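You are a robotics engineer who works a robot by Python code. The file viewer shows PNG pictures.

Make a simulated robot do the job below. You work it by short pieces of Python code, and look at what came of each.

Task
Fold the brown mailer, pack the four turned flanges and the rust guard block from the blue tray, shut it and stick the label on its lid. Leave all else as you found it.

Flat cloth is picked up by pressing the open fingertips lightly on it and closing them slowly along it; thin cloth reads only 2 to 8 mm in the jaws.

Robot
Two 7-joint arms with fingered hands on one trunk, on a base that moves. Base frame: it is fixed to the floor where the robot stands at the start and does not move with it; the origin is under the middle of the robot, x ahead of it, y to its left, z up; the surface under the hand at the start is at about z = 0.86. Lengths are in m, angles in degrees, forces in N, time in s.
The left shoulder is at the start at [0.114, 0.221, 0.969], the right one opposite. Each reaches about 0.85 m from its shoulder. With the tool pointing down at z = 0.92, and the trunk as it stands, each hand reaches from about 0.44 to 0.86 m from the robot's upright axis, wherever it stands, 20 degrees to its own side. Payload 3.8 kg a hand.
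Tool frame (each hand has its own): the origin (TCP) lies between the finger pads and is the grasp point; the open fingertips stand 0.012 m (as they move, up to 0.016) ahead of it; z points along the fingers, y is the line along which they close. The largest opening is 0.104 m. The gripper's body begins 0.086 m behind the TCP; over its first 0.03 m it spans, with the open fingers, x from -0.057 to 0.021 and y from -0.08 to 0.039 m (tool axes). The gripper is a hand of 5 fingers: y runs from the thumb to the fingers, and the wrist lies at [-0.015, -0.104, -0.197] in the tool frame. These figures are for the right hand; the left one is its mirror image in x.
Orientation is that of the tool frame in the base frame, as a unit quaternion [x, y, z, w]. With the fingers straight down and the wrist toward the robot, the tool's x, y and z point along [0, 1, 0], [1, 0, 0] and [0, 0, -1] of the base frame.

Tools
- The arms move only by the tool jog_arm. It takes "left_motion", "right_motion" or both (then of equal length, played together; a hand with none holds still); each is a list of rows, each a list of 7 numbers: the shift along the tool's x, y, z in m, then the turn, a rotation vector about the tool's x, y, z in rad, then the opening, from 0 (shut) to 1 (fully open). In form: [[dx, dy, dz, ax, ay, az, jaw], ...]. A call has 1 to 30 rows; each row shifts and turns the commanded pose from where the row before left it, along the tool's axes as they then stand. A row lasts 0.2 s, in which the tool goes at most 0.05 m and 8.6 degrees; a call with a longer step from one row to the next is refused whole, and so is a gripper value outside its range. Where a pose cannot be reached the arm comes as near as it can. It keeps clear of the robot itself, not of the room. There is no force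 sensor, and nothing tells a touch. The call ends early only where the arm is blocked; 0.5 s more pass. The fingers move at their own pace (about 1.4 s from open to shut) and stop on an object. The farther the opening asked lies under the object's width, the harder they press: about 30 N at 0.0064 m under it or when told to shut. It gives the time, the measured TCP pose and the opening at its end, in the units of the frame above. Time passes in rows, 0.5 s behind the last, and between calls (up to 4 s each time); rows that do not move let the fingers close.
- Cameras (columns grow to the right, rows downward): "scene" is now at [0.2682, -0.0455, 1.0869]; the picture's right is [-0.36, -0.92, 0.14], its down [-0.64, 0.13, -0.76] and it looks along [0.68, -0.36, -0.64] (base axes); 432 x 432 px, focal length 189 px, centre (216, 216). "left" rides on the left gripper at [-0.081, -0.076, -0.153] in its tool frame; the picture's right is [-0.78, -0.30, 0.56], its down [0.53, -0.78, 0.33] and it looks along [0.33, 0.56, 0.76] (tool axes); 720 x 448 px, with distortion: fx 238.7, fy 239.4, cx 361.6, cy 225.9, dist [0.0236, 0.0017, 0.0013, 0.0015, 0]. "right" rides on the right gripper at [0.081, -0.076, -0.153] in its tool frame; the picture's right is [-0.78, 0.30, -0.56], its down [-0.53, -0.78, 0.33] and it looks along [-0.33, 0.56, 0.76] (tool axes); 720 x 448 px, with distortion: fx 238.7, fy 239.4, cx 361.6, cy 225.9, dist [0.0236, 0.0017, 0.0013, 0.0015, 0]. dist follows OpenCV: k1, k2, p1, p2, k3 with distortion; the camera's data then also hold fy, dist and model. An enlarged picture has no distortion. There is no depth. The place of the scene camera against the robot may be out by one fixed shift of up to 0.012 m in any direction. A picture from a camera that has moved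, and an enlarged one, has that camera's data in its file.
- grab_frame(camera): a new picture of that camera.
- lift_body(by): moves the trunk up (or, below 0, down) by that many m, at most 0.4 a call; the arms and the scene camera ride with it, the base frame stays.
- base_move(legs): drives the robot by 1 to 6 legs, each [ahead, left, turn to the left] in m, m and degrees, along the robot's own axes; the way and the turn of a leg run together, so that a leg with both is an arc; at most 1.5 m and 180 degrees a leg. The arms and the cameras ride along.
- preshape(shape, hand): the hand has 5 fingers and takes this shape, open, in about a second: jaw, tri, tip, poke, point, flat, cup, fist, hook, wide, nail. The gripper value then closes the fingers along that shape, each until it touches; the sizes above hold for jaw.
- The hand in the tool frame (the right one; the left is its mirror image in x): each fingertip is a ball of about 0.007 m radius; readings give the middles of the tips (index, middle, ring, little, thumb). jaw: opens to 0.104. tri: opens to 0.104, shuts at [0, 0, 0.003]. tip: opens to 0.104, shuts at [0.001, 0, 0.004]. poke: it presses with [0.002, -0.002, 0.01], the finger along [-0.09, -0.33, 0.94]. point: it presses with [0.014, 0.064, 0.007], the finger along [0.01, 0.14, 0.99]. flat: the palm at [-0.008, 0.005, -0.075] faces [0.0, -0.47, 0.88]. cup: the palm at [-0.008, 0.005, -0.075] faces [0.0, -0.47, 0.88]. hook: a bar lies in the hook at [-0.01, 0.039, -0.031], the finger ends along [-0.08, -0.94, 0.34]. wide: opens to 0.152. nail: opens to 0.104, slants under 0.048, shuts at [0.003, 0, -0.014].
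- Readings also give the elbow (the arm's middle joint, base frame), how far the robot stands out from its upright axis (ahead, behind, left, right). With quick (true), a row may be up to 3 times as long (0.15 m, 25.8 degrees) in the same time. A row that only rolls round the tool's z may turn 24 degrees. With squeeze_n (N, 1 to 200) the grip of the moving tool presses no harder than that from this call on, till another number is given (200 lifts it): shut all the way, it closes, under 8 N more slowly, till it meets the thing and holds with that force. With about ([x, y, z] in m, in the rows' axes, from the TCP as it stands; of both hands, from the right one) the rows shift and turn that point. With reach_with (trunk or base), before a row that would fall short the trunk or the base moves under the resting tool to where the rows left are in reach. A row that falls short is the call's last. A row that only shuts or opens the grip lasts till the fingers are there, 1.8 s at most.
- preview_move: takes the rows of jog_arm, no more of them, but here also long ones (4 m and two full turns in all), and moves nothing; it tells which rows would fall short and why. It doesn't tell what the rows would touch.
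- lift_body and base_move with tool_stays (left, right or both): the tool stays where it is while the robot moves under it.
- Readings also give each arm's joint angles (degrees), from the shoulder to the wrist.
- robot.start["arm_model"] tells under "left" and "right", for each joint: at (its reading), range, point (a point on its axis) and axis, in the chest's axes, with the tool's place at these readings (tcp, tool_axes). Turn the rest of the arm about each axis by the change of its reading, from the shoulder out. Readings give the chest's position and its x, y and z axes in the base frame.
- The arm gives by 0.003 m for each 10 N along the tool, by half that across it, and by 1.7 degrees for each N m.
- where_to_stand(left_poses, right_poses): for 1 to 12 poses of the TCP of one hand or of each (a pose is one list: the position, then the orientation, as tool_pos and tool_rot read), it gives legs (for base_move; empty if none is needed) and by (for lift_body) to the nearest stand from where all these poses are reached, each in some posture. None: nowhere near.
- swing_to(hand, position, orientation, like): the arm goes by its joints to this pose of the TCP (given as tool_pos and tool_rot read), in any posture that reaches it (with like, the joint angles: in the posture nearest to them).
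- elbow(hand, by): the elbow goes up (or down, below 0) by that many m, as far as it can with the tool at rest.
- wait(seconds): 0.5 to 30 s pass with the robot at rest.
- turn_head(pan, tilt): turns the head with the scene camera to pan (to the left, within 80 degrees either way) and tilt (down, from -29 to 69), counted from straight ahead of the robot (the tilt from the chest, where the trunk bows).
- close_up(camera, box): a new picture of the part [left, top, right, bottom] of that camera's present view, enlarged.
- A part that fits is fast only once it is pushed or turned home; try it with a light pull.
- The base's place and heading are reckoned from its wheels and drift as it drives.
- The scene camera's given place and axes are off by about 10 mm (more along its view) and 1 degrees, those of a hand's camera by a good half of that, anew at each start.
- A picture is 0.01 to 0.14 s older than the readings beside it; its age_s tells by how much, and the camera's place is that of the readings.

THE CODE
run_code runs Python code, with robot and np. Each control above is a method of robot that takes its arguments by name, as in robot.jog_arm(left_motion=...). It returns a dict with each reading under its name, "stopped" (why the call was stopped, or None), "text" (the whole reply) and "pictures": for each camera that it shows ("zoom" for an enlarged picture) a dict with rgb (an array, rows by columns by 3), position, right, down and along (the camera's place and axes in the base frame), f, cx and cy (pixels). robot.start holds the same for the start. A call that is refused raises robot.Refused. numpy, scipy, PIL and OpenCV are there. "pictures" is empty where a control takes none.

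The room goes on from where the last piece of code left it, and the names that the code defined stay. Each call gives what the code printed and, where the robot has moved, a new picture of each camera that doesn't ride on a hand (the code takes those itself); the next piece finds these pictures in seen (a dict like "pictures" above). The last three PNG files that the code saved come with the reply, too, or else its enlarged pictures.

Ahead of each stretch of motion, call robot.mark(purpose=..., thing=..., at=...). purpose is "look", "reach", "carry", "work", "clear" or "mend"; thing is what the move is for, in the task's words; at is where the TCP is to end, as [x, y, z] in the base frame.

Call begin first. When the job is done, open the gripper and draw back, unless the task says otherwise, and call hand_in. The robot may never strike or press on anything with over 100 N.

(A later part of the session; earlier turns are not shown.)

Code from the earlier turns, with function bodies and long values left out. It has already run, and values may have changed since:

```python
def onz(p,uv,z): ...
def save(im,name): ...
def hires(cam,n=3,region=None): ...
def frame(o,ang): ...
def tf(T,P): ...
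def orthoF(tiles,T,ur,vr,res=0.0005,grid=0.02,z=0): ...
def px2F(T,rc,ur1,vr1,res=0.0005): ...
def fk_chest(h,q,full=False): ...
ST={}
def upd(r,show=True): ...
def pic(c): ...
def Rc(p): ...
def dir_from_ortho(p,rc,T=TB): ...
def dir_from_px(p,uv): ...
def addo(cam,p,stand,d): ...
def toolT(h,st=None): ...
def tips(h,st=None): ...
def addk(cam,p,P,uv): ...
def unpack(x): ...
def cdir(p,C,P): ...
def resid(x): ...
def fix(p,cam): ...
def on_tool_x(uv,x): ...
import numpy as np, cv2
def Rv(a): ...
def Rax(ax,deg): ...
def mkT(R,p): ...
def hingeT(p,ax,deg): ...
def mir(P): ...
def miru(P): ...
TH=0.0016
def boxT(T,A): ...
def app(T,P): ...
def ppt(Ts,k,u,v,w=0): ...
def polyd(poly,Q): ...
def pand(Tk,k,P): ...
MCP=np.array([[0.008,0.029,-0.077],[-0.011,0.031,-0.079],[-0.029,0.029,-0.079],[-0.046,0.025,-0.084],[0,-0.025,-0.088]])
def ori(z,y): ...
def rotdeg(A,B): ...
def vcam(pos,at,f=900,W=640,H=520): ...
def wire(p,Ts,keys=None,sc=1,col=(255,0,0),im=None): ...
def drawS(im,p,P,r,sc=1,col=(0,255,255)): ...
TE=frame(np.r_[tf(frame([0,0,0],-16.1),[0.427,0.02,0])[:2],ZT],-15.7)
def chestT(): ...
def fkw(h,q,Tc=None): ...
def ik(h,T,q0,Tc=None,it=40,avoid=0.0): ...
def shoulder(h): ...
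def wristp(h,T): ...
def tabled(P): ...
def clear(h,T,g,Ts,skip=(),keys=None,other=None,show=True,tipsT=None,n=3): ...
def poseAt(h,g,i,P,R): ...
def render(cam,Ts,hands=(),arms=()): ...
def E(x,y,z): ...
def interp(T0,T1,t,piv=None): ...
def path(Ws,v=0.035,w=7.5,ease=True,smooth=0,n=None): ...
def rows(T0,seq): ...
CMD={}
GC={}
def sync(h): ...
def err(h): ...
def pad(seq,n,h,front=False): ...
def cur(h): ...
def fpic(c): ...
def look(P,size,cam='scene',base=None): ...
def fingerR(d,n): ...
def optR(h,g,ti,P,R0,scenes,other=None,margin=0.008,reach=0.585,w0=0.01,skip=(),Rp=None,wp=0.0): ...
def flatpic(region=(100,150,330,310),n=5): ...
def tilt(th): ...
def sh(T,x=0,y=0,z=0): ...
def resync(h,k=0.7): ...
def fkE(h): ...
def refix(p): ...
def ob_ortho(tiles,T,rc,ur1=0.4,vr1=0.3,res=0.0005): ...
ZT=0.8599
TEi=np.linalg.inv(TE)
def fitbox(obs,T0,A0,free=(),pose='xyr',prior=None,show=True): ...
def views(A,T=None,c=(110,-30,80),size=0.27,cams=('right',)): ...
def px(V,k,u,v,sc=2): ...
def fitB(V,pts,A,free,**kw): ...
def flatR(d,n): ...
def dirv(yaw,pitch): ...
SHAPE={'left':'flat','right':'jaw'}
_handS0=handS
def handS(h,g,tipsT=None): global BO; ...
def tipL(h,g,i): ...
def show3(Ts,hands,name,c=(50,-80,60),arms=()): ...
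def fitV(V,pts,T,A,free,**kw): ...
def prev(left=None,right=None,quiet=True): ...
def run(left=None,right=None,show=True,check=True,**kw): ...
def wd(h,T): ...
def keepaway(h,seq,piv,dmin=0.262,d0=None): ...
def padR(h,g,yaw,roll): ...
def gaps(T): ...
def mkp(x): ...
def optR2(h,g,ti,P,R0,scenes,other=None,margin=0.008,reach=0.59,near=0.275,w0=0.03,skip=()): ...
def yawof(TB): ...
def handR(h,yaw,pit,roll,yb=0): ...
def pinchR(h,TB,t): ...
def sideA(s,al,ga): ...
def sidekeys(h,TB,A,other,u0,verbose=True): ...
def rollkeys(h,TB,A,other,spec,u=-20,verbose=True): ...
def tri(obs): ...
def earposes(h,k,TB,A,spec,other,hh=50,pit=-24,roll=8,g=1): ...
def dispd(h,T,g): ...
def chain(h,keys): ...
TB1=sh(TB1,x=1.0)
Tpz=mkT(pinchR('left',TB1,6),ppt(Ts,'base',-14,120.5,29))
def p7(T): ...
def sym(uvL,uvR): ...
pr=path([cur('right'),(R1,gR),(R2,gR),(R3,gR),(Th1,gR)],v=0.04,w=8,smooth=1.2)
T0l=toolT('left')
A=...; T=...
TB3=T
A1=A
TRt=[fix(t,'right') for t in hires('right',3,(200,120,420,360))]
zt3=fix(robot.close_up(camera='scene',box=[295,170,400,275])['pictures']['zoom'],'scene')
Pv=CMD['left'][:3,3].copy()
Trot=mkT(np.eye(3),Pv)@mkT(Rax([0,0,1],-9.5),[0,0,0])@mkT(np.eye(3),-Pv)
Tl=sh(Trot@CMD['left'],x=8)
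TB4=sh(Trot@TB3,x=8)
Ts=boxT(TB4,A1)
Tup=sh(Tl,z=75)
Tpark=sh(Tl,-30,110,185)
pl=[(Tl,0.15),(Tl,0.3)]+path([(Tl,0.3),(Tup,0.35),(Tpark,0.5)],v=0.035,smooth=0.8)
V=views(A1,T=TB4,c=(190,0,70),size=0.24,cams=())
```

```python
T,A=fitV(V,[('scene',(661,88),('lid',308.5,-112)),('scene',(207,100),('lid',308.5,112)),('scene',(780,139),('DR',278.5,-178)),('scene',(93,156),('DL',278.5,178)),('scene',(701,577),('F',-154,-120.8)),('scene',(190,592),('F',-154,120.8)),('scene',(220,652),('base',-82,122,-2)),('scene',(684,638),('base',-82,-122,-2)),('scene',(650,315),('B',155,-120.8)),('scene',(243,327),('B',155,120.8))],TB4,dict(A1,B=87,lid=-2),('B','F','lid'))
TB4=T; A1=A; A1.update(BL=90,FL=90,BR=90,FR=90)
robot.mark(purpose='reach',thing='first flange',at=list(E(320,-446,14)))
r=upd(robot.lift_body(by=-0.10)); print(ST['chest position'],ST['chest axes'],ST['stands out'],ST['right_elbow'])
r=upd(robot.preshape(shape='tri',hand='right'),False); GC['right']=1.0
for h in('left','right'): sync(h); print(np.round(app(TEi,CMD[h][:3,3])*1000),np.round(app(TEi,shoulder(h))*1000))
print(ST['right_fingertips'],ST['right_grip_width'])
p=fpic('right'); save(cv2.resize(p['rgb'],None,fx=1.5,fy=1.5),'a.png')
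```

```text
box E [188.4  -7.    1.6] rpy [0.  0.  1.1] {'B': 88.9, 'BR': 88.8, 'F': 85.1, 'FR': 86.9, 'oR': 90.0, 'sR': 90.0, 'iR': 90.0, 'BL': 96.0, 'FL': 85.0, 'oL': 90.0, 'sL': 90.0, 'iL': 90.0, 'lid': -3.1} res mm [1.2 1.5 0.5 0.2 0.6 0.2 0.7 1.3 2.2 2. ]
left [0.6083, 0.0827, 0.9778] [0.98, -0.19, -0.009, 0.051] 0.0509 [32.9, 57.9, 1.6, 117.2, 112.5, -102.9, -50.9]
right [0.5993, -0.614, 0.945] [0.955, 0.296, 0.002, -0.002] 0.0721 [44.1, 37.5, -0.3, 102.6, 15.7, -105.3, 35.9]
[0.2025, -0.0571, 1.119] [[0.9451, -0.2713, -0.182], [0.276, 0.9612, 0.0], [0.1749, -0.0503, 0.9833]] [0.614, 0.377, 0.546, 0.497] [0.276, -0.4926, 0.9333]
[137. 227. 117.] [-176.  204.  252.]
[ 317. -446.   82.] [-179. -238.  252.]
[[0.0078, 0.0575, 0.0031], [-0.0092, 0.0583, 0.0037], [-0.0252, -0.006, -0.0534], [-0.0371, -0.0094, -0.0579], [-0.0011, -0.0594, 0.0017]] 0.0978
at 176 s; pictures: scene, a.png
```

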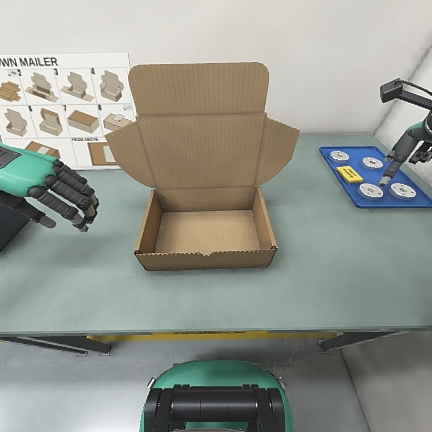

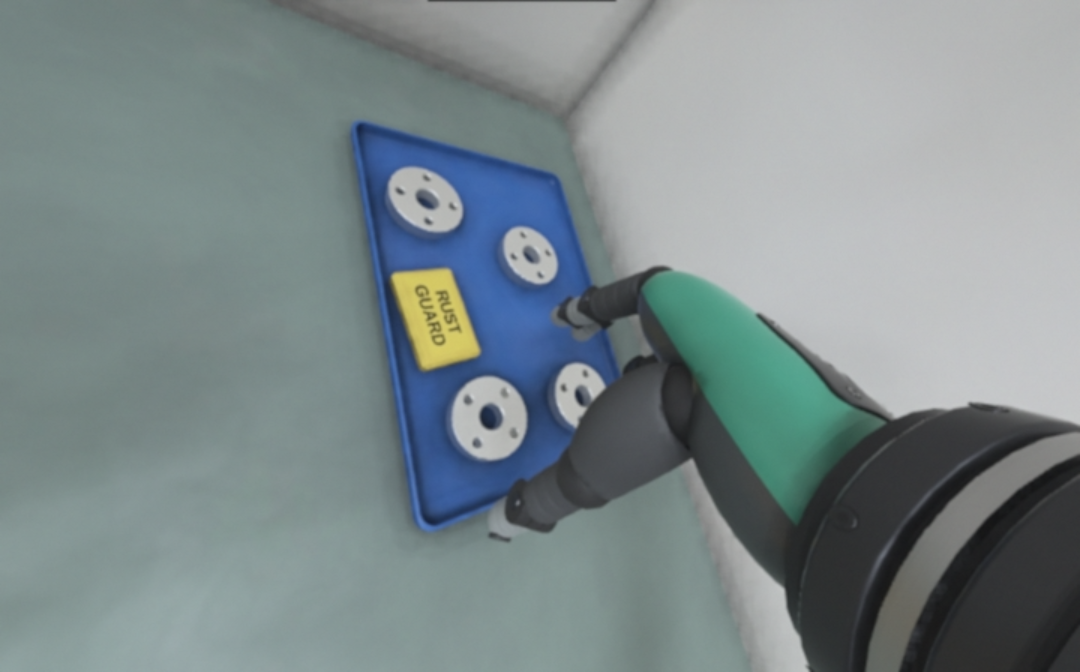

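```python
SHAPE['right']='tri'
_handS1=handS; _tipL1=tipL
TRI_O=np.array([[0.0078,0.0575,0.0035],[-0.0092,0.0583,0.004],[-0.0252,-0.006,-0.0534],[-0.0371,-0.0094,-0.0579],[-0.001,-0.0594,0.002]])
TRI_S=TRI_O.copy(); TRI_S[[0,1,4],1]=[0.007,0.007,-0.008]
def handS(h,g,tipsT=None):
    if SHAPE[h]=='tri' and tipsT is None:
        tp=TRI_S+(TRI_O-TRI_S)*g; S,N=_handS0('right',g,tp); S=S.copy()
        for i,n,pip,dip in ((2,'ring',[-0.028,0.030,-0.036],[-0.027,0.005,-0.037]),(3,'lit',[-0.043,0.022,-0.047],[-0.04,0.001,-0.044])):
            k=np.where([m.startswith(n) for m in N])[0]; J=[MCP[i],np.array(pip),np.array(dip),tp[i]]; Q=[J[3]]
            for a,m in ((2,2),(1,3),(0,4)):
                for t in np.arange(m)[::-1]/m: Q.append(J[a]+(J[a+1]-J[a])*t)
            S[k,:3]=Q
        if h=='left': S[:,0]*=-1
        return S,N
    return _handS1(h,g,tipsT)
def tipL(h,g,i):
    if SHAPE[h]=='tri': return (TRI_S+(TRI_O-TRI_S)*g)[i]*[-1 if h=='left' else 1,1,1]
    return _tipL1(h,g,i)
TRt=[fix(t,'right') for t in hires('right',3,(220,70,430,360))]
save(orthoF(TRt,TE,(0.2,0.56),(-0.62,-0.26),res=0.0004,z=0.016),'a.png')
Ts=boxT(TB4,A1); WK=['F','B','lid','DR','DL','iR','iL','sR','sL']
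def handclr(T,g,discs=(),block=None):
    S,N=handS('right',g); P=app(T,S[:,:3]); o=[(pand(Ts[k],k,P)-S[:,3]).min() for k in WK]
    L=app(np.linalg.inv(TB4),P)
    for c in discs:
        dr_=np.maximum(np.linalg.norm(L[:,:2]-np.array(c)/1000,axis=1)-0.028,0); o.append((np.hypot(dr_,np.maximum(L[:,2]-0.014,0))-S[:,3]).min())
    return min(o)*1000
def placeT(u,v,yaw,w=12.5): return mkT(TB4[:3,:3]@ori([0,0,-1],[np.cos(np.radians(yaw)),np.sin(np.radians(yaw)),0]),app(TB4,np.array([u,v,w])/1000))
lay=[(-22,70),(-22,-18),(22,26),(22,-62)]
for i,c in enumerate(lay): print(c,[(y,round(handclr(placeT(*c,y),0.63,lay[:i]))) for y in(-30,-15,0,15,30,45,60,90)])
```

```text
(-22, 70) [(-30, 9), (-15, 12), (0, 10), (15, 10), (30, 11), (45, 5), (60, -2), (90, -9)]
(-22, -18) [(-30, 16), (-15, 12), (0, 10), (15, 10), (30, 13), (45, 19), (60, 17), (90, 11)]
(22, 26) [(-30, -7), (-15, 0), (0, 0), (15, -2), (30, -7), (45, -7), (60, -7), (90, 2)]
(22, -62) [(-30, -7), (-15, -5), (0, 0), (15, -1), (30, 1), (45, 0), (60, -2), (90, 1)]
at 179 s; pictures: a.png
```

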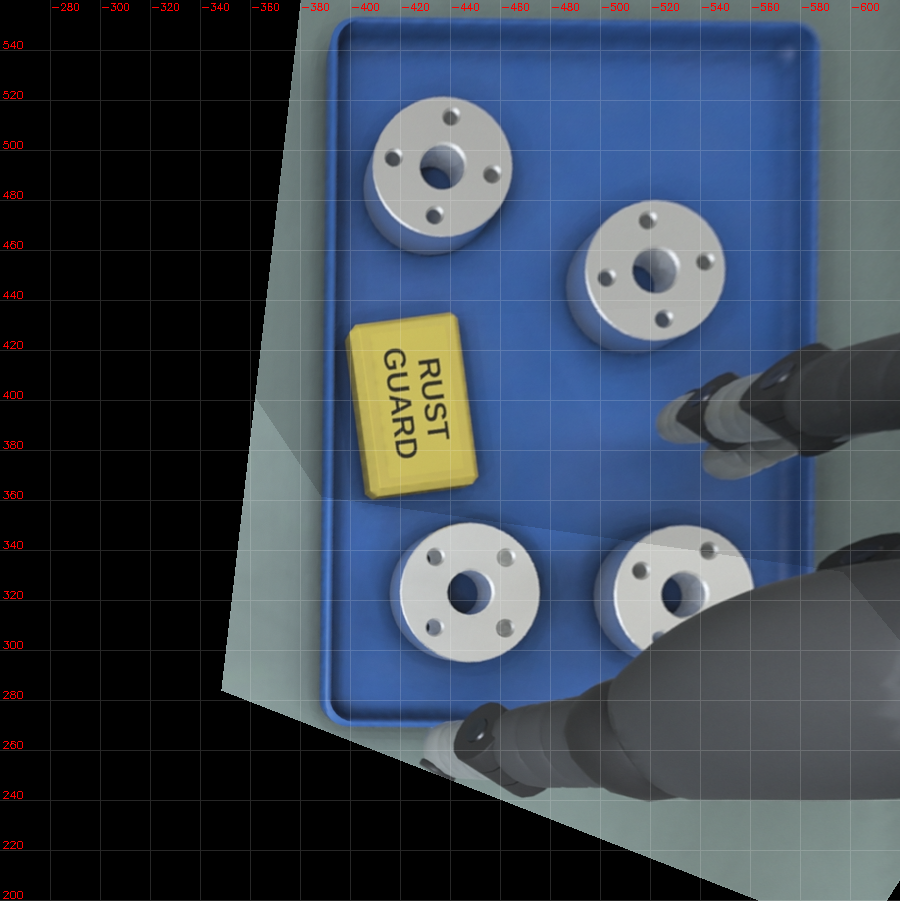

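```python
lay=[(-26,76),(-26,-20),(13,28),(13,-68)]
for i,c in enumerate(lay): print(c,[(y,round(handclr(placeT(*c,y),0.63,lay[:i]))) for y in(-30,-15,0,15,30,45,60,90)])
PK=[((322.5,-447.5),-40),((321.5,-533),-22),((451.5,-521.5),-22),((492.5,-436.5),-22)]
DISCS=[p[0] for p in PK]
def pickclr(T,g,discs,block=True):
    S,N=handS('right',g); L=app(TEi,app(T,S[:,:3])); o={}
    for c in discs:
        dr_=np.maximum(np.linalg.norm(L[:,:2]-np.array(c)/1000,axis=1)-0.028,0); o[c]=(np.hypot(dr_,np.maximum(L[:,2]-0.016,0))-S[:,3]).min()
    if block:
        Q=(L[:,:2]-[0.3975,-0.425])@Rax([0,0,1],7)[:2,:2]; o['blk']=(np.linalg.norm(np.c_[np.maximum(np.abs(Q)-[0.035,0.022],0),np.maximum(L[:,2]-0.014,0)],axis=1)-S[:,3]).min()
    ins=np.minimum(np.minimum(L[:,0]-0.273,0.547-L[:,0]),np.minimum(-0.393-L[:,1],L[:,1]+0.582)); o['rim']=(np.hypot(ins,np.maximum(L[:,2]-0.011,0))-S[:,3]).min()
    return {k:round(v*1000) for k,v in o.items()}
for i,(c,yaw) in enumerate(PK):
    T=mkT(ori([0,0,-1],dirv(yaw,0)),E(*c,14.5)); print(c,pickclr(T,0.68,DISCS[i:]),round(float(wd('right',T)),3))
    for q0 in ([44,37,0,102,15,-105,36],[70,60,-50,100,50,-70,20],[85,75,-75,80,75,-60,10]):
        q,e=ik('right',T,q0); print('   ',np.round(q),round(e,4),np.round(app(TEi,fkw('right',q)[1][3])*1000))
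print(np.round(app(TEi,ST['right_elbow'])*1000))
```

```text
(-26, 76) [(-30, 3), (-15, 8), (0, 6), (15, 6), (30, 5), (45, -1), (60, -8), (90, -11)]
(-26, -20) [(-30, 12), (-15, 8), (0, 6), (15, 6), (30, 9), (45, 15), (60, 22), (90, 17)]
(13, 28) [(-30, -6), (-15, 3), (0, 9), (15, 2), (30, -7), (45, -7), (60, -7), (90, -2)]
(13, -68) [(-30, -10), (-15, -10), (0, -6), (15, 1), (30, 4), (45, 8), (60, 2), (90, -5)]
(322.5, -447.5) {(322.5, -447.5): 6, (321.5, -533): 22, (451.5, -521.5): 69, (492.5, -436.5): 102, 'blk': 11, 'rim': 9} 0.441
    [ 35.  36.   0. 101.  13. -96.  38.] 0.0001 [ -53. -409.   49.]
    [ 59.  70. -47. 101.  44. -80.  67.] 0.0002 [ -75. -505.  186.]
    [ 84.  74. -77. 101.  50. -74.  72.] 0.0 [ -74. -511.  227.]
(321.5, -533) {(321.5, -533): 6, (451.5, -521.5): 56, (492.5, -436.5): 132, 'blk': 83, 'rim': 1} 0.482
    [ 33.  43.  10.  90.  31. -83.  11.] 0.0001 [ -71. -442.   71.]
    [ 56.  79. -45.  90.  62. -59.  35.] 0.0 [-110. -521.  212.]
    [ 82.  81. -76.  90.  66. -55.  37.] 0.0 [-109. -523.  236.]
(451.5, -521.5) {(451.5, -521.5): 6, (492.5, -436.5): 58, 'blk': 52, 'rim': 28} 0.589
    [ 67.  33.  -9.  49.  22. -70.   6.] 0.0 [  44. -395.  142.]
    [ 77.  47. -48.  49.  51. -62.  18.] 0.0 [  26. -437.  184.]
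    [ 89.  51. -74.  49.  67. -55.  23.] 0.0 [  23. -449.  218.]
(492.5, -436.5) {(492.5, -436.5): 6, 'blk': 13, 'rim': 6} 0.596
    [ 72.  25. -15.  45.  17. -69.  15.] 0.0001 [  71. -355.  151.]
    [ 81.  36. -50.  45.  44. -63.  26.] 0.0001 [  62. -392.  186.]
    [ 90.  40. -75.  45.  61. -57.  31.] 0.0001 [  61. -405.  217.]
[ -28. -417.   73.]
at 179 s; pictures: none, as the robot has not moved
```

```python
import inspect
ps=fpic('scene'); pr=fpic('right'); pl=fpic('left')
from PIL import Image
def up(p,s): 
    im=Image.fromarray(np.asarray(p['rgb']).astype(np.uint8)); return im.resize((int(im.width*s),int(im.height*s)),Image.LANCZOS)
up(ps,2).save('a_scene.png'); up(pr,1.5).save('a_right.png'); up(pl,1.5).save('a_left.png')
for k in ST: print(k, ST[k])
```

```text
stopped None
t 175.6
left_tool_pos [0.6092, 0.0827, 0.9769]
left_tool_rot [0.98, -0.19, -0.01, 0.052]
left_grip_width 0.0509
left_shape jaw
left_fingertips [[-0.0061, 0.0338, 0.0043], [0.0113, 0.0329, 0.0041], [0.0267, 0.0329, 0.0001], [0.0425, 0.0348, -0.0121], [0.0011, -0.0342, 0.0028]]
left_joint angles [32.7, 57.9, 1.6, 117.1, 112.4, -102.8, -51.0]
left_elbow [0.4536, 0.3582, 0.9789]
right_tool_pos [0.6, -0.6145, 0.9419]
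right_tool_rot [0.955, 0.296, 0.001, -0.002]
right_grip_width 0.0978
right_shape tri
right_fingertips [[0.0078, 0.0575, 0.0031], [-0.0092, 0.0583, 0.0037], [-0.0252, -0.006, -0.0534], [-0.0371, -0.0094, -0.0579], [-0.0011, -0.0594, 0.0017]]
right_joint angles [44.0, 37.5, -0.4, 102.5, 15.7, -105.3, 36.0]
right_elbow [0.276, -0.4926, 0.9333]
trunk travel left (down, up) [-0.193, 0.264]
robot x, y, heading [0.1789, -0.0529, -16.1]
stands out [0.62, 0.377, 0.546, 0.488]
chest position [0.2029, -0.0572, 1.1191]
chest axes [[0.945, -0.2713, -0.1824], [0.276, 0.9612, 0.0], [0.1753, -0.0503, 0.9832]]
head pan, tilt [0.0, 38.1]
left joints allow a turn about the tool's z of [120.0, -220.0]
right joints allow a turn about the tool's z of [100.0, -120.0]
right hand out of reach, approached as far as the arm can row 4 (row 4: joint 4 at its end (1 is at the shoulder); short by 0.013 m and 5.0 degrees)
at 181 s; pictures: a_scene.png, a_right.png, a_left.png
```

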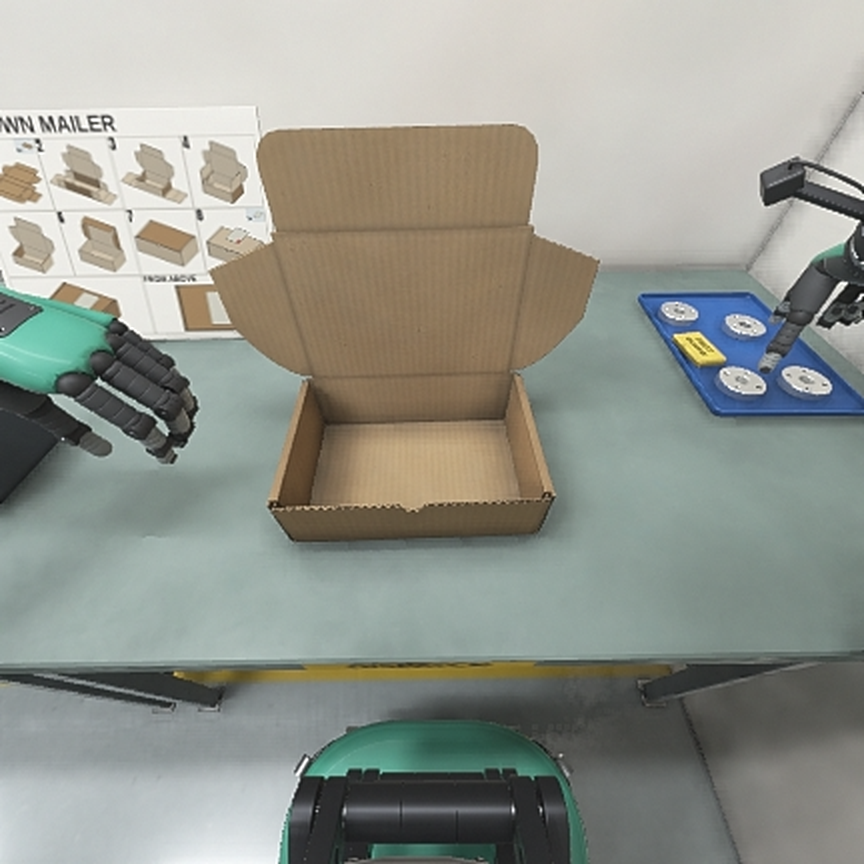

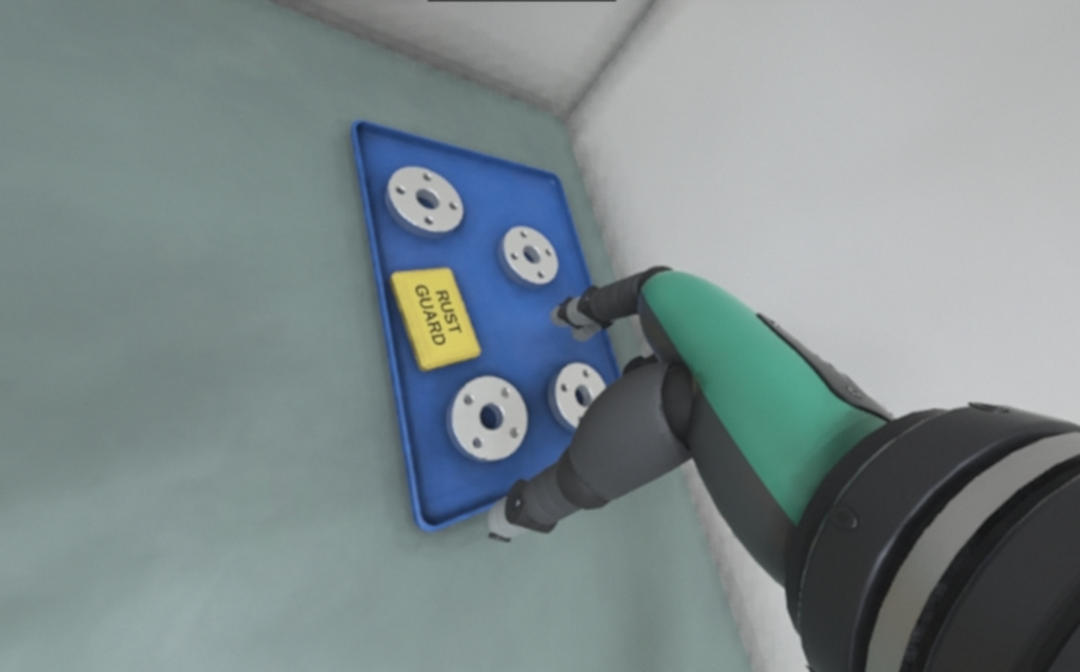

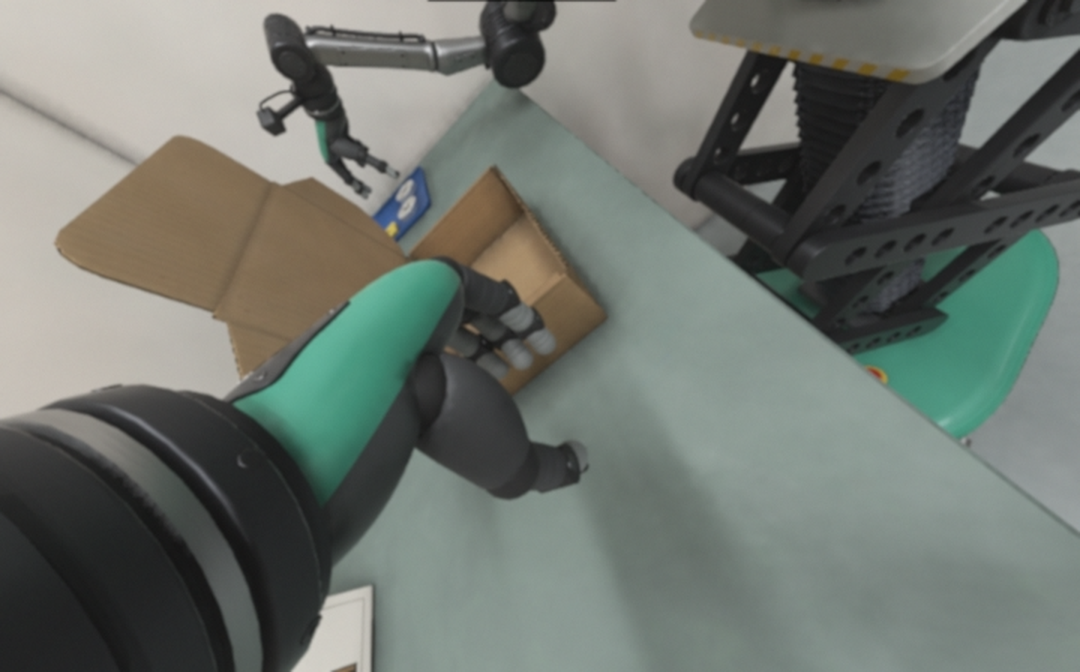

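```python
r=robot.close_up(camera='scene',box=[0,50,135,175]); save(np.asarray(r['pictures']['zoom']['rgb']).astype(np.uint8),'a.png')
r=robot.close_up(camera='scene',box=[310,135,432,220]); save(np.asarray(r['pictures']['zoom']['rgb']).astype(np.uint8),'b.png')
print(TRI_S,TRI_O)
```

```text
[[ 0.0078  0.007   0.0035]
 [-0.0092  0.007   0.004 ]
 [-0.0252 -0.006  -0.0534]
 [-0.0371 -0.0094 -0.0579]
 [-0.001  -0.008   0.002 ]] [[ 0.0078  0.0575  0.0035]
 [-0.0092  0.0583  0.004 ]
 [-0.0252 -0.006  -0.0534]
 [-0.0371 -0.0094 -0.0579]
 [-0.001  -0.0594  0.002 ]]
at 184 s; pictures: a.png, b.png
```

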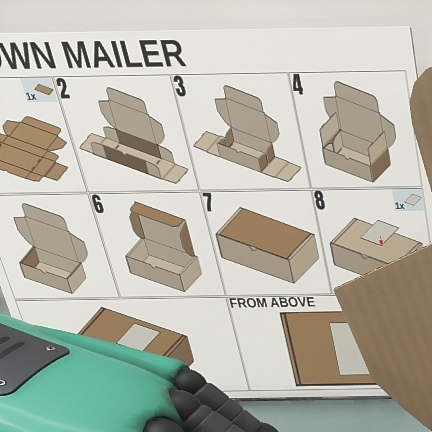

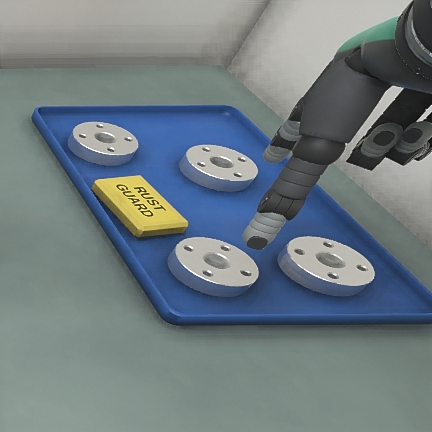

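```python
robot.mark(purpose='reach',thing='first flange',at=[float(x) for x in E(321,-447,14.5)])
r=upd(robot.elbow(hand='right',by=0.14))
print(app(TEi,np.array(ST['right_elbow']))*1000); err('right'); print(ST['chest position'],ST['robot x, y, heading'])
```

```text
left [0.609, 0.0827, 0.9764] [0.98, -0.19, -0.011, 0.051] 0.0509 [32.4, 57.8, 1.5, 117.1, 112.2, -102.7, -51.2]
right [0.5999, -0.614, 0.9415] [0.955, 0.296, 0.001, -0.002] 0.0972 [69.9, 71.2, -49.5, 102.4, 49.7, -87.1, 63.6]
[ -71.6573 -509.2936  211.2   ]
[0.2019, -0.0563, 1.1185] [0.1789, -0.0529, -16.1]
at 186 s; pictures: scene
```

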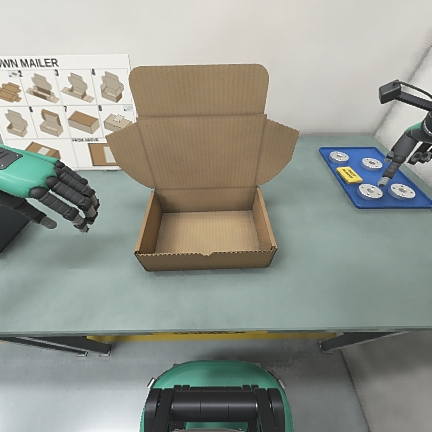

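```python
def pickT(c,yaw,z=14.5): return mkT(ori([0,0,-1],dirv(yaw,0)),E(c[0],c[1],z))
def elb(h='right'): return np.round(app(TEi,np.array(ST[h+'_elbow']))*1000)
T1=pickT((321.5,-447.3),-40)
print(pickclr(T1,0.72,[(0.3225,-0.4475),(0.3215,-0.533)]))
seq=path([cur('right'),(sh(T1,z=25),0.74),(T1,0.72)],v=0.025)
print(len(seq))
r=run(right=seq); err('right'); print(elb())
p=fpic('right'); up(p,1.5).save('b.png'); z=look(E(321,-447,10),0.09); up(z,2).save('a.png')
```

```text
{(0.3225, -0.4475): 425, (0.3215, -0.533): 425, 'blk': 12, 'rim': 6}
4
every row is in reach
left off(E mm) [-0.2  0.1 -0.2] rot(E deg) [0. 0. 0.] grip 0.0509 [32.5, 57.8, 1.6, 117.1, 112.2, -102.7, -51.2]
right off(E mm) [-0.1  0.6  1. ] rot(E deg) [0.3 0.  0.1] grip 0.0703 [62.9, 70.6, -51.8, 100.9, 45.3, -79.1, 67.5]
[ -78. -507.  194.]
at 190 s; pictures: scene, b.png, a.png
```

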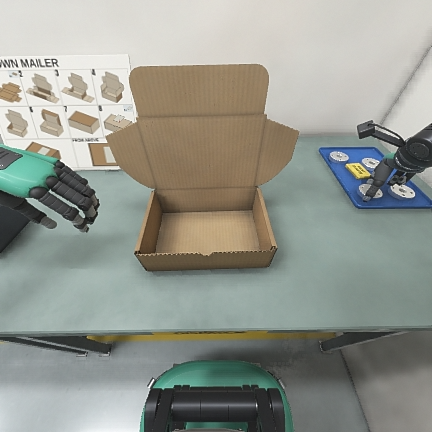

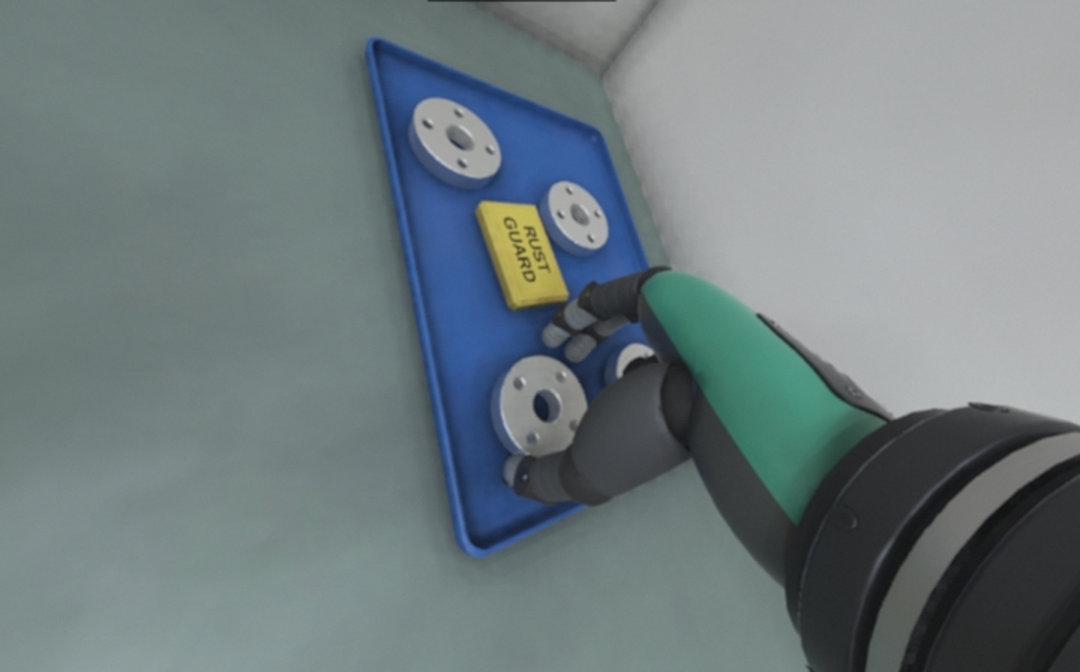

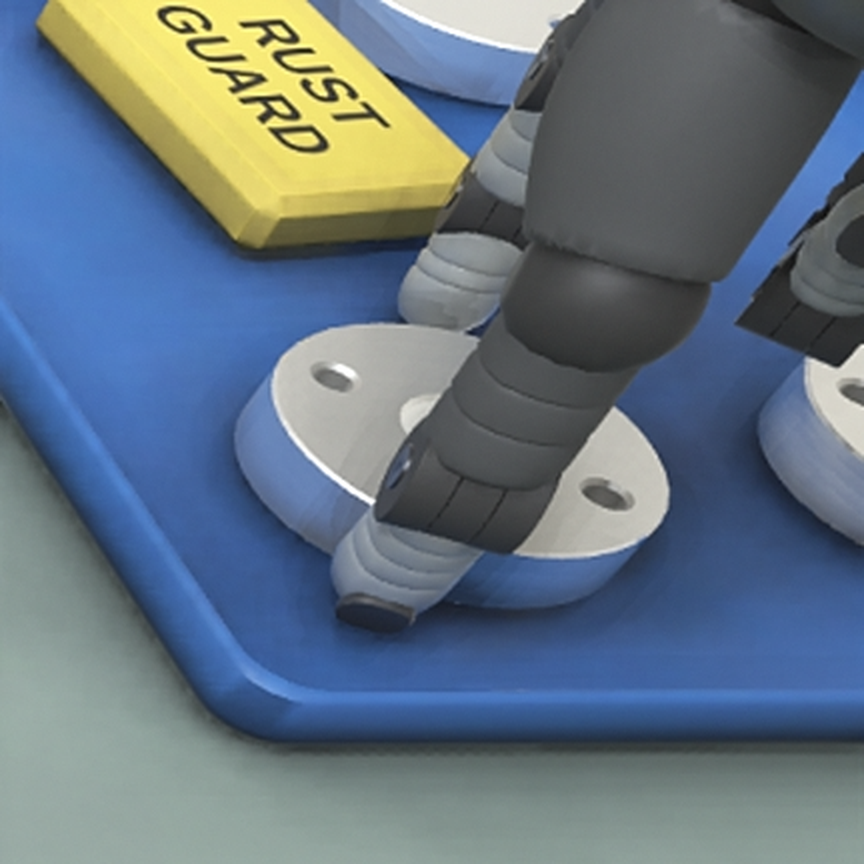

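```python
pr=fpic('right')
def Em(P): return np.round(app(TEi,np.array(P))*1000,1)
for nm,px,z in [('F1',(546,405),16),('F4',(460,137),16),('F3',(580,214),16),('b1',(481,203),13),('b2',(535,205),13),('b3',(567,297),13),('b4',(520,302),13)]:
    print(nm,Em(onz(pr,np.array(px)/1.5,ZT+z/1000)))
print(np.round(app(TEi,tips('right'))*1000,1))
zz=look(E(400,-460,10),0.11,cam='right'); up(zz,1.5).save('a.png')
V=look(E(188,-7,60),0.25); save(wire(V,boxT(TB4,A1),sc=2),'b.png')
```

```text
F1 [ 322.4 -447.1   16. ]
F4 [ 492.8 -436.9   16. ]
F3 [ 451.2 -522.4   16. ]
b1 [ 448.8 -441.6   13. ]
b2 [ 454.6 -484.2   13. ]
b3 [ 386.2 -488.1   13. ]
b4 [ 383.4 -450.5   13. ]
[[ 359.3 -466.    11.3]
 [ 348.2 -480.5   10.7]
 [ 300.1 -462.1   71.3]
 [ 292.  -469.2   77.9]
 [ 291.5 -421.2   11.6]]
at 190 s; pictures: a.png, b.png
```

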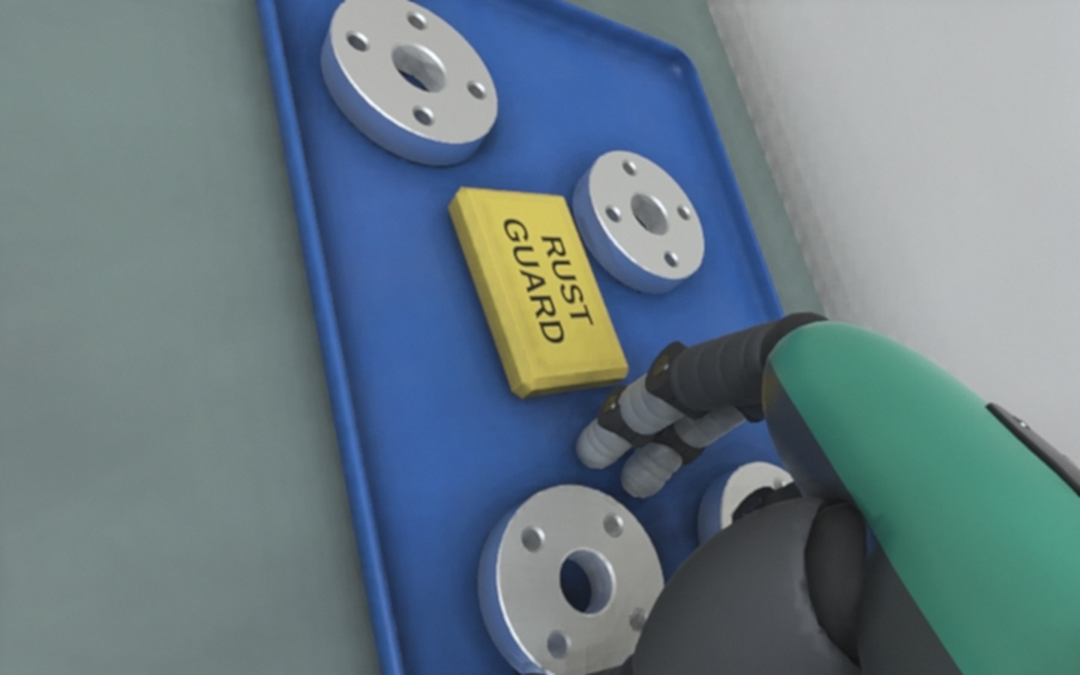

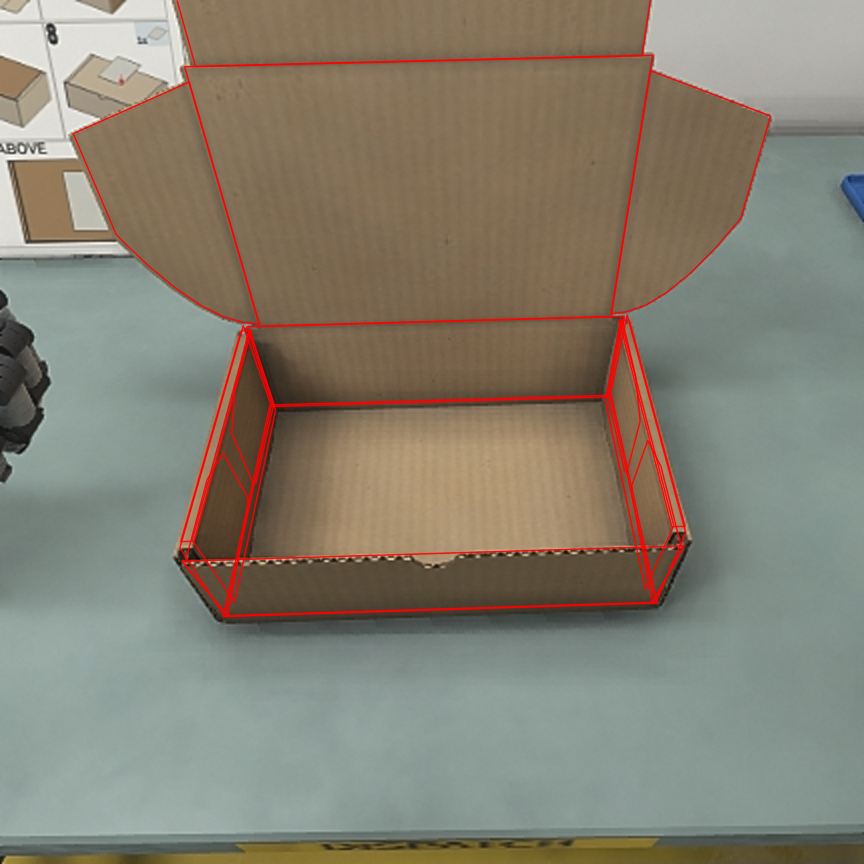

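```python
r=run(right=[(CMD['right'],0.0)],check=False,squeeze_n=20); err('right')
print(np.round(app(TEi,tips('right'))*1000,1))
Ts=boxT(TB4,A1)
def carryW(Tp,Tq,g0,zc=118):
    """waypoints tray -> box"""
    a=Em(Tp[:3,3]); b=Em(Tq[:3,3])
    def mid(t,x,y,z): return mkT(interp(Tp,Tq,t)[:3,:3],E(x,y,z))
    return [(Tp,g0),(sh(Tp,z=35),g0),(mid(0.2,a[0]-0.35*(a[0]-190),a[1]+45,95),g0),(mid(0.55,185,-260,zc+8),g0),(mid(0.9,min(b[0],180),min(b[1]-35,-60),zc),g0),(sh(Tq,z=72),g0),(Tq,g0)]
Tq=placeT(-26,76,-10,w=14.5)
W=carryW(CMD['right'],Tq,0.0)
seq=path(W,v=0.045,smooth=2); print(len(seq))
for T,g in seq: print(Em(T[:3,3]),clear('right',T,0.56,Ts,show=False,other=(toolT('left'),0.5)) if 0 else '',round(handclr(T,0.56)),round(wd('right',T),3))
prev(right=seq)
```

```text
left off(E mm) [-0.3  0.  -0.3] rot(E deg) [0. 0. 0.] grip 0.0509 [32.5, 57.8, 1.5, 117.1, 112.2, -102.7, -51.2]
right off(E mm) [-0.   0.6  0.9] rot(E deg) [ 0.2 -0.   0.1] grip 0.0489 [62.9, 70.7, -51.8, 101.0, 45.2, -79.1, 67.6]
[[ 348.7 -457.9   11.2]
 [ 338.7 -473.3   12.3]
 [ 299.3 -461.3   72.3]
 [ 292.6 -469.7   79.4]
 [ 294.8 -424.6   12.4]]
17
[ 320.3 -446.1   35.2]  124 0.439
[ 299.2 -424.3   61.4]  102 0.41
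[ 277.6 -397.8   81.5]  88 0.382
[ 256.5 -367.9   96.5]  83 0.354
[ 233.2 -334.9  108.6]  94 0.325
[ 214.5 -298.   115. ]  109 0.302
[ 196.2 -260.4  120.5]  87 0.282
[ 185.7 -219.7  121.6]  62 0.275
[ 176.1 -178.6  122.3]  49 0.273
[ 170.5 -136.2  120.4]  33 0.28
[166.6 -93.6 116.7]  30 0.294
[163.3 -51.  112.1]  36 0.313
[162.  -11.4 102.2]  28 0.335
[160.9  20.3  85.8]  18 0.353
[160.9  54.4  69.7]  15 0.377
[160.9  68.4  37.7]  11 0.388
[160.9  68.4  16.1]  8 0.389
every row is in reach
at 191 s; pictures: scene
```

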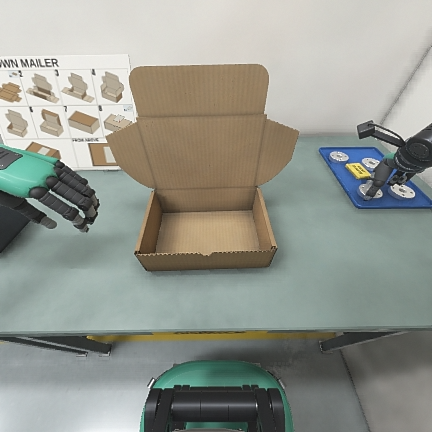

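```python
S,N=handS('right',0.5); print(sorted(set(N)))
SL,NL=handS('left',0.5); PL=app(toolT('left'),SL[:,:3])
def hh(T,g,h='right',To=None,go=None):
    o='left' if h=='right' else 'right'
    S,N=handS(h,g); So,No=handS(o,GC[o] if go is None else go)
    P=app(T,S[:,:3]); Q=app(CMD[o] if To is None else To,So[:,:3])
    d=np.linalg.norm(P[:,None]-Q[None],axis=2)-S[:,3][:,None]-So[:,3][None]; i,j=np.unravel_index(d.argmin(),d.shape)
    return round(d.min()*1000),N[i],No[j]
for T,g in seq[8:]: print(Em(T[:3,3]),hh(T,0.52)); clear('right',T,0.52,Ts)
print(WK)
zz=look(E(322,-447,10),0.06,cam='right'); up(zz,1.2).save('a.png')
```

```text
[np.str_('cam'), np.str_('idx0'), np.str_('idx1'), np.str_('idx2'), np.str_('idxT'), np.str_('lit0'), np.str_('lit1'), np.str_('lit2'), np.str_('litT'), np.str_('mid0'), np.str_('mid1'), np.str_('mid2'), np.str_('midT'), np.str_('palm'), np.str_('ring0'), np.str_('ring1'), np.str_('ring2'), np.str_('ringT'), np.str_('th0'), np.str_('th1'), np.str_('th2'), np.str_('thT'), np.str_('wrist')]
[ 176.1 -178.6  122.3] (253, np.str_('cam'), np.str_('mid0'))
[ 170.5 -136.2  120.4] (217, np.str_('cam'), np.str_('mid0'))
[166.6 -93.6 116.7] (181, np.str_('cam'), np.str_('mid0'))
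[163.3 -51.  112.1] (145, np.str_('cam'), np.str_('mid0'))
[162.  -11.4 102.2] (108, np.str_('cam'), np.str_('idx0'))
[160.9  20.3  85.8] (76, np.str_('cam'), np.str_('idx0'))
[160.9  54.4  69.7] (42, np.str_('cam'), np.str_('idx0'))
[160.9  68.4  37.7] (22, np.str_('cam'), np.str_('idx0'))
[160.9  68.4  16.1] (19, np.str_('cam'), np.str_('idx0'))
['F', 'B', 'lid', 'DR', 'DL', 'iR', 'iL', 'sR', 'sL']
at 191 s; pictures: a.png
```

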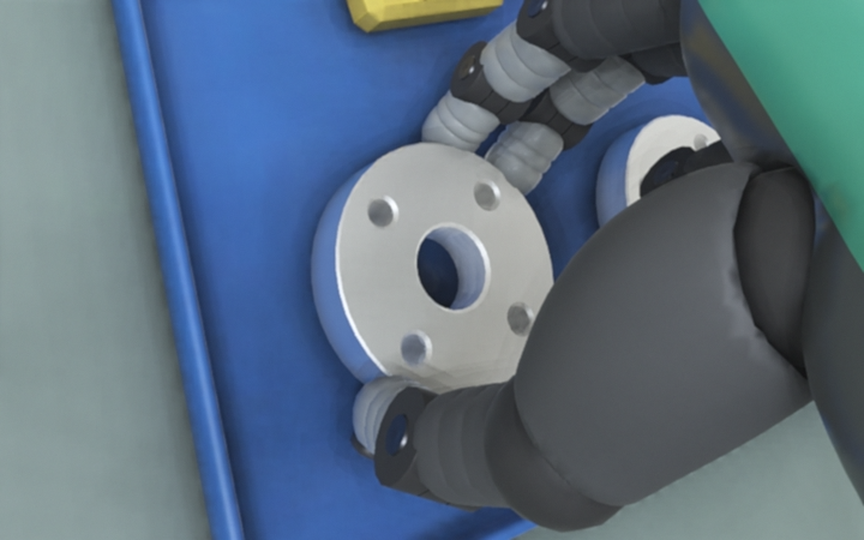

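```python
Tq=placeT(-25,74,0,w=14.2)
def carryW(Tp,Tq,g0,zc=118):
    a=Em(Tp[:3,3]); b=Em(Tq[:3,3])
    def mid(t,x,y,z): return mkT(interp(Tp,Tq,t)[:3,:3],E(x,y,z))
    return [(Tp,g0),(sh(Tp,z=35),g0),(mid(0.2,a[0]-0.35*(a[0]-190),a[1]+45,95),g0),(mid(0.55,195,-260,zc+4),g0),(mid(0.9,min(b[0]+10,180),min(b[1]-35,-60),zc),g0),(sh(Tq,z=72),g0),(sh(Tq,z=14),g0)]
seq=path(carryW(CMD['right'],Tq,0.0),v=0.042,smooth=2)+[(sh(Tq,z=5),0.0),(Tq,0.0)]
print(len(seq),min(handclr(T,0.52) for T,g in seq),min(hh(T,0.52)[0] for T,g in seq),min(wd('right',T) for T,g in seq))
robot.mark(purpose='carry',thing='first flange',at=[float(x) for x in Tq[:3,3]])
r=run(right=seq); err('right'); print(elb())
p=fpic('right'); save(wire(p,Ts,sc=1.5),'b.png'); z=look(E(188,-7,40),0.2); up(z,2).save('a.png')
```

```text
19 8.680348706000862 41 0.27680248162947524
every row is in reach
left off(E mm) [ 0.1  0.  -0.4] rot(E deg) [0. 0. 0.] grip 0.0509 [33.0, 57.9, 1.7, 117.2, 112.5, -102.9, -50.8]
right off(E mm) [-0.1  1.3  1.8] rot(E deg) [-0.1  0.1  0. ] grip 0.0453 [96.1, 12.3, -92.7, 117.1, 48.3, -97.1, 101.6]
[ 110. -273.  228.]
at 196 s; pictures: scene, b.png, a.png
```

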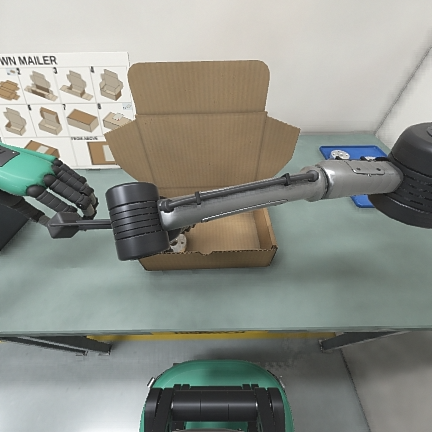

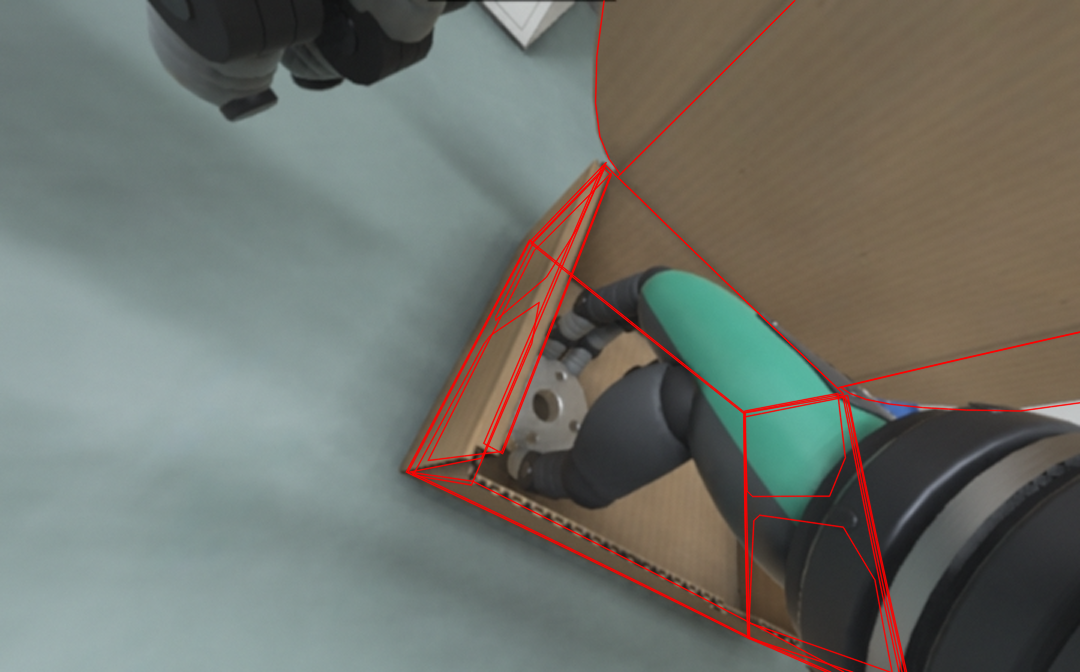

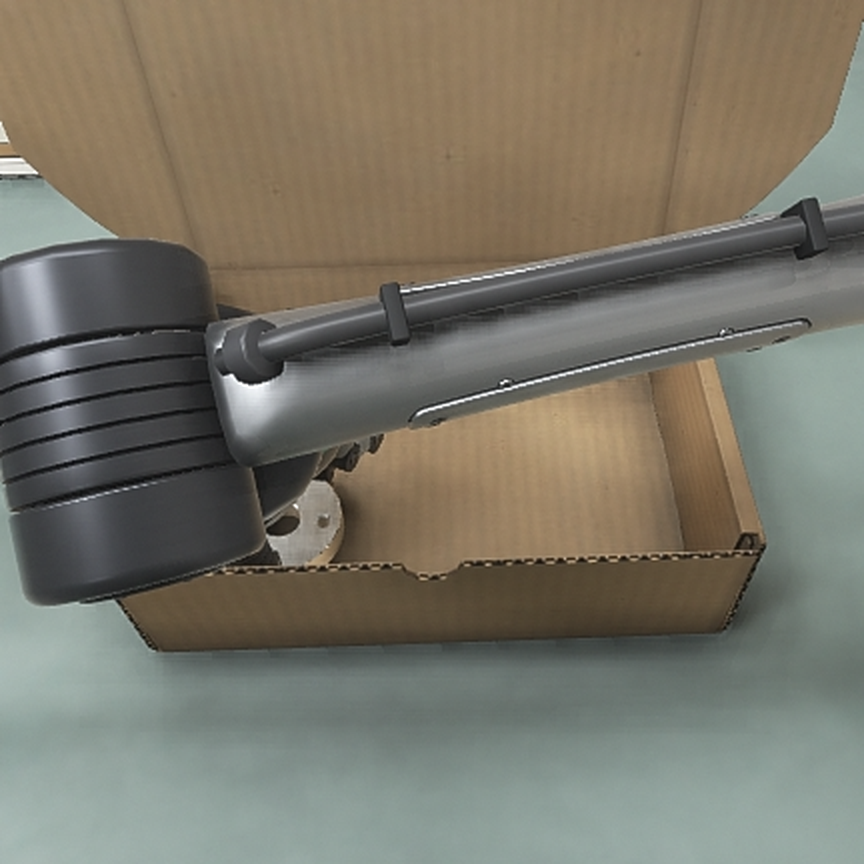

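```python
BLK=[418.3,-466.1,4.5]
def pickclr(T,g,discs,block=True):
    S,N=handS('right',g); L=app(TEi,app(T,S[:,:3])); o={}
    for c in discs:
        dr_=np.maximum(np.linalg.norm(L[:,:2]-np.array(c)/1000,axis=1)-0.028,0); o[c]=(np.hypot(dr_,np.maximum(L[:,2]-0.016,0))-S[:,3]).min()
    if block:
        Q=(L[:,:2]-np.array(BLK[:2])/1000)@Rax([0,0,1],BLK[2])[:2,:2]; o['blk']=(np.linalg.norm(np.c_[np.maximum(np.abs(Q)-[0.036,0.023],0),np.maximum(L[:,2]-0.014,0)],axis=1)-S[:,3]).min()
    ins=np.minimum(np.minimum(L[:,0]-0.273,0.547-L[:,0]),np.minimum(-0.393-L[:,1],L[:,1]+0.582)); o['rim']=(np.hypot(ins,np.maximum(L[:,2]-0.011,0))-S[:,3]).min()
    return {k:round(v*1000) for k,v in o.items()}
F2=(321.5,-533);F3=(451.3,-522);F4=(492.6,-436.7)
for nm,c,oth in (('F2',F2,[F3,F4]),('F3',F3,[F4]),('F4',F4,[F3])):
    for yaw in (-60,-50,-40,-30,-20,-10,0,10,20):
        T=pickT(c,yaw); print(nm,yaw,pickclr(T,0.68,oth),round(wd('right',T),3))
print(ST['right_fingertips'])
```

```text
F2 -60 {(451.3, -522): 76, (492.6, -436.7): 157, 'blk': 74, 'rim': 1} 0.486
F2 -50 {(451.3, -522): 69, (492.6, -436.7): 150, 'blk': 67, 'rim': 4} 0.479
F2 -40 {(451.3, -522): 63, (492.6, -436.7): 143, 'blk': 60, 'rim': 8} 0.477
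F2 -30 {(451.3, -522): 58, (492.6, -436.7): 136, 'blk': 52, 'rim': 4} 0.478
F2 -20 {(451.3, -522): 55, (492.6, -436.7): 130, 'blk': 45, 'rim': 1} 0.484
F2 -10 {(451.3, -522): 53, (492.6, -436.7): 126, 'blk': 39, 'rim': -1} 0.492
F2 0 {(451.3, -522): 49, (492.6, -436.7): 122, 'blk': 33, 'rim': -1} 0.504
F2 10 {(451.3, -522): 47, (492.6, -436.7): 120, 'blk': 28, 'rim': 0} 0.518
F2 20 {(451.3, -522): 46, (492.6, -436.7): 116, 'blk': 26, 'rim': 2} 0.535
F3 -60 {(492.6, -436.7): 44, 'blk': -7, 'rim': 11} 0.601
F3 -50 {(492.6, -436.7): 51, 'blk': -6, 'rim': 14} 0.593
F3 -40 {(492.6, -436.7): 58, 'blk': -1, 'rim': 18} 0.588
F3 -30 {(492.6, -436.7): 64, 'blk': 5, 'rim': 23} 0.587
F3 -20 {(492.6, -436.7): 57, 'blk': 11, 'rim': 29} 0.59
F3 -10 {(492.6, -436.7): 49, 'blk': 18, 'rim': 36} 0.596
F3 0 {(492.6, -436.7): 42, 'blk': 25, 'rim': 42} 0.606
F3 10 {(492.6, -436.7): 35, 'blk': 32, 'rim': 41} 0.619
F3 20 {(492.6, -436.7): 29, 'blk': 27, 'rim': 37} 0.633
F4 -60 {(451.3, -522): 34, 'blk': 34, 'rim': 0} 0.619
F4 -50 {(451.3, -522): 37, 'blk': 31, 'rim': 5} 0.608
F4 -40 {(451.3, -522): 41, 'blk': 24, 'rim': 10} 0.601
F4 -30 {(451.3, -522): 42, 'blk': 17, 'rim': 8} 0.597
F4 -20 {(451.3, -522): 43, 'blk': 10, 'rim': 6} 0.597
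F4 -10 {(451.3, -522): 44, 'blk': 3, 'rim': 5} 0.6
F4 0 {(451.3, -522): 46, 'blk': -4, 'rim': 5} 0.607
F4 10 {(451.3, -522): 42, 'blk': -7, 'rim': 4} 0.618
F4 20 {(451.3, -522): 35, 'blk': -7, 'rim': 5} 0.631
[[0.0095, 0.0285, 0.0042], [-0.0086, 0.0286, 0.0031], [-0.0248, -0.0036, -0.0664], [-0.0373, -0.0064, -0.071], [-0.0003, -0.0338, 0.0027]]
at 196 s; pictures: none, as the robot has not moved
```

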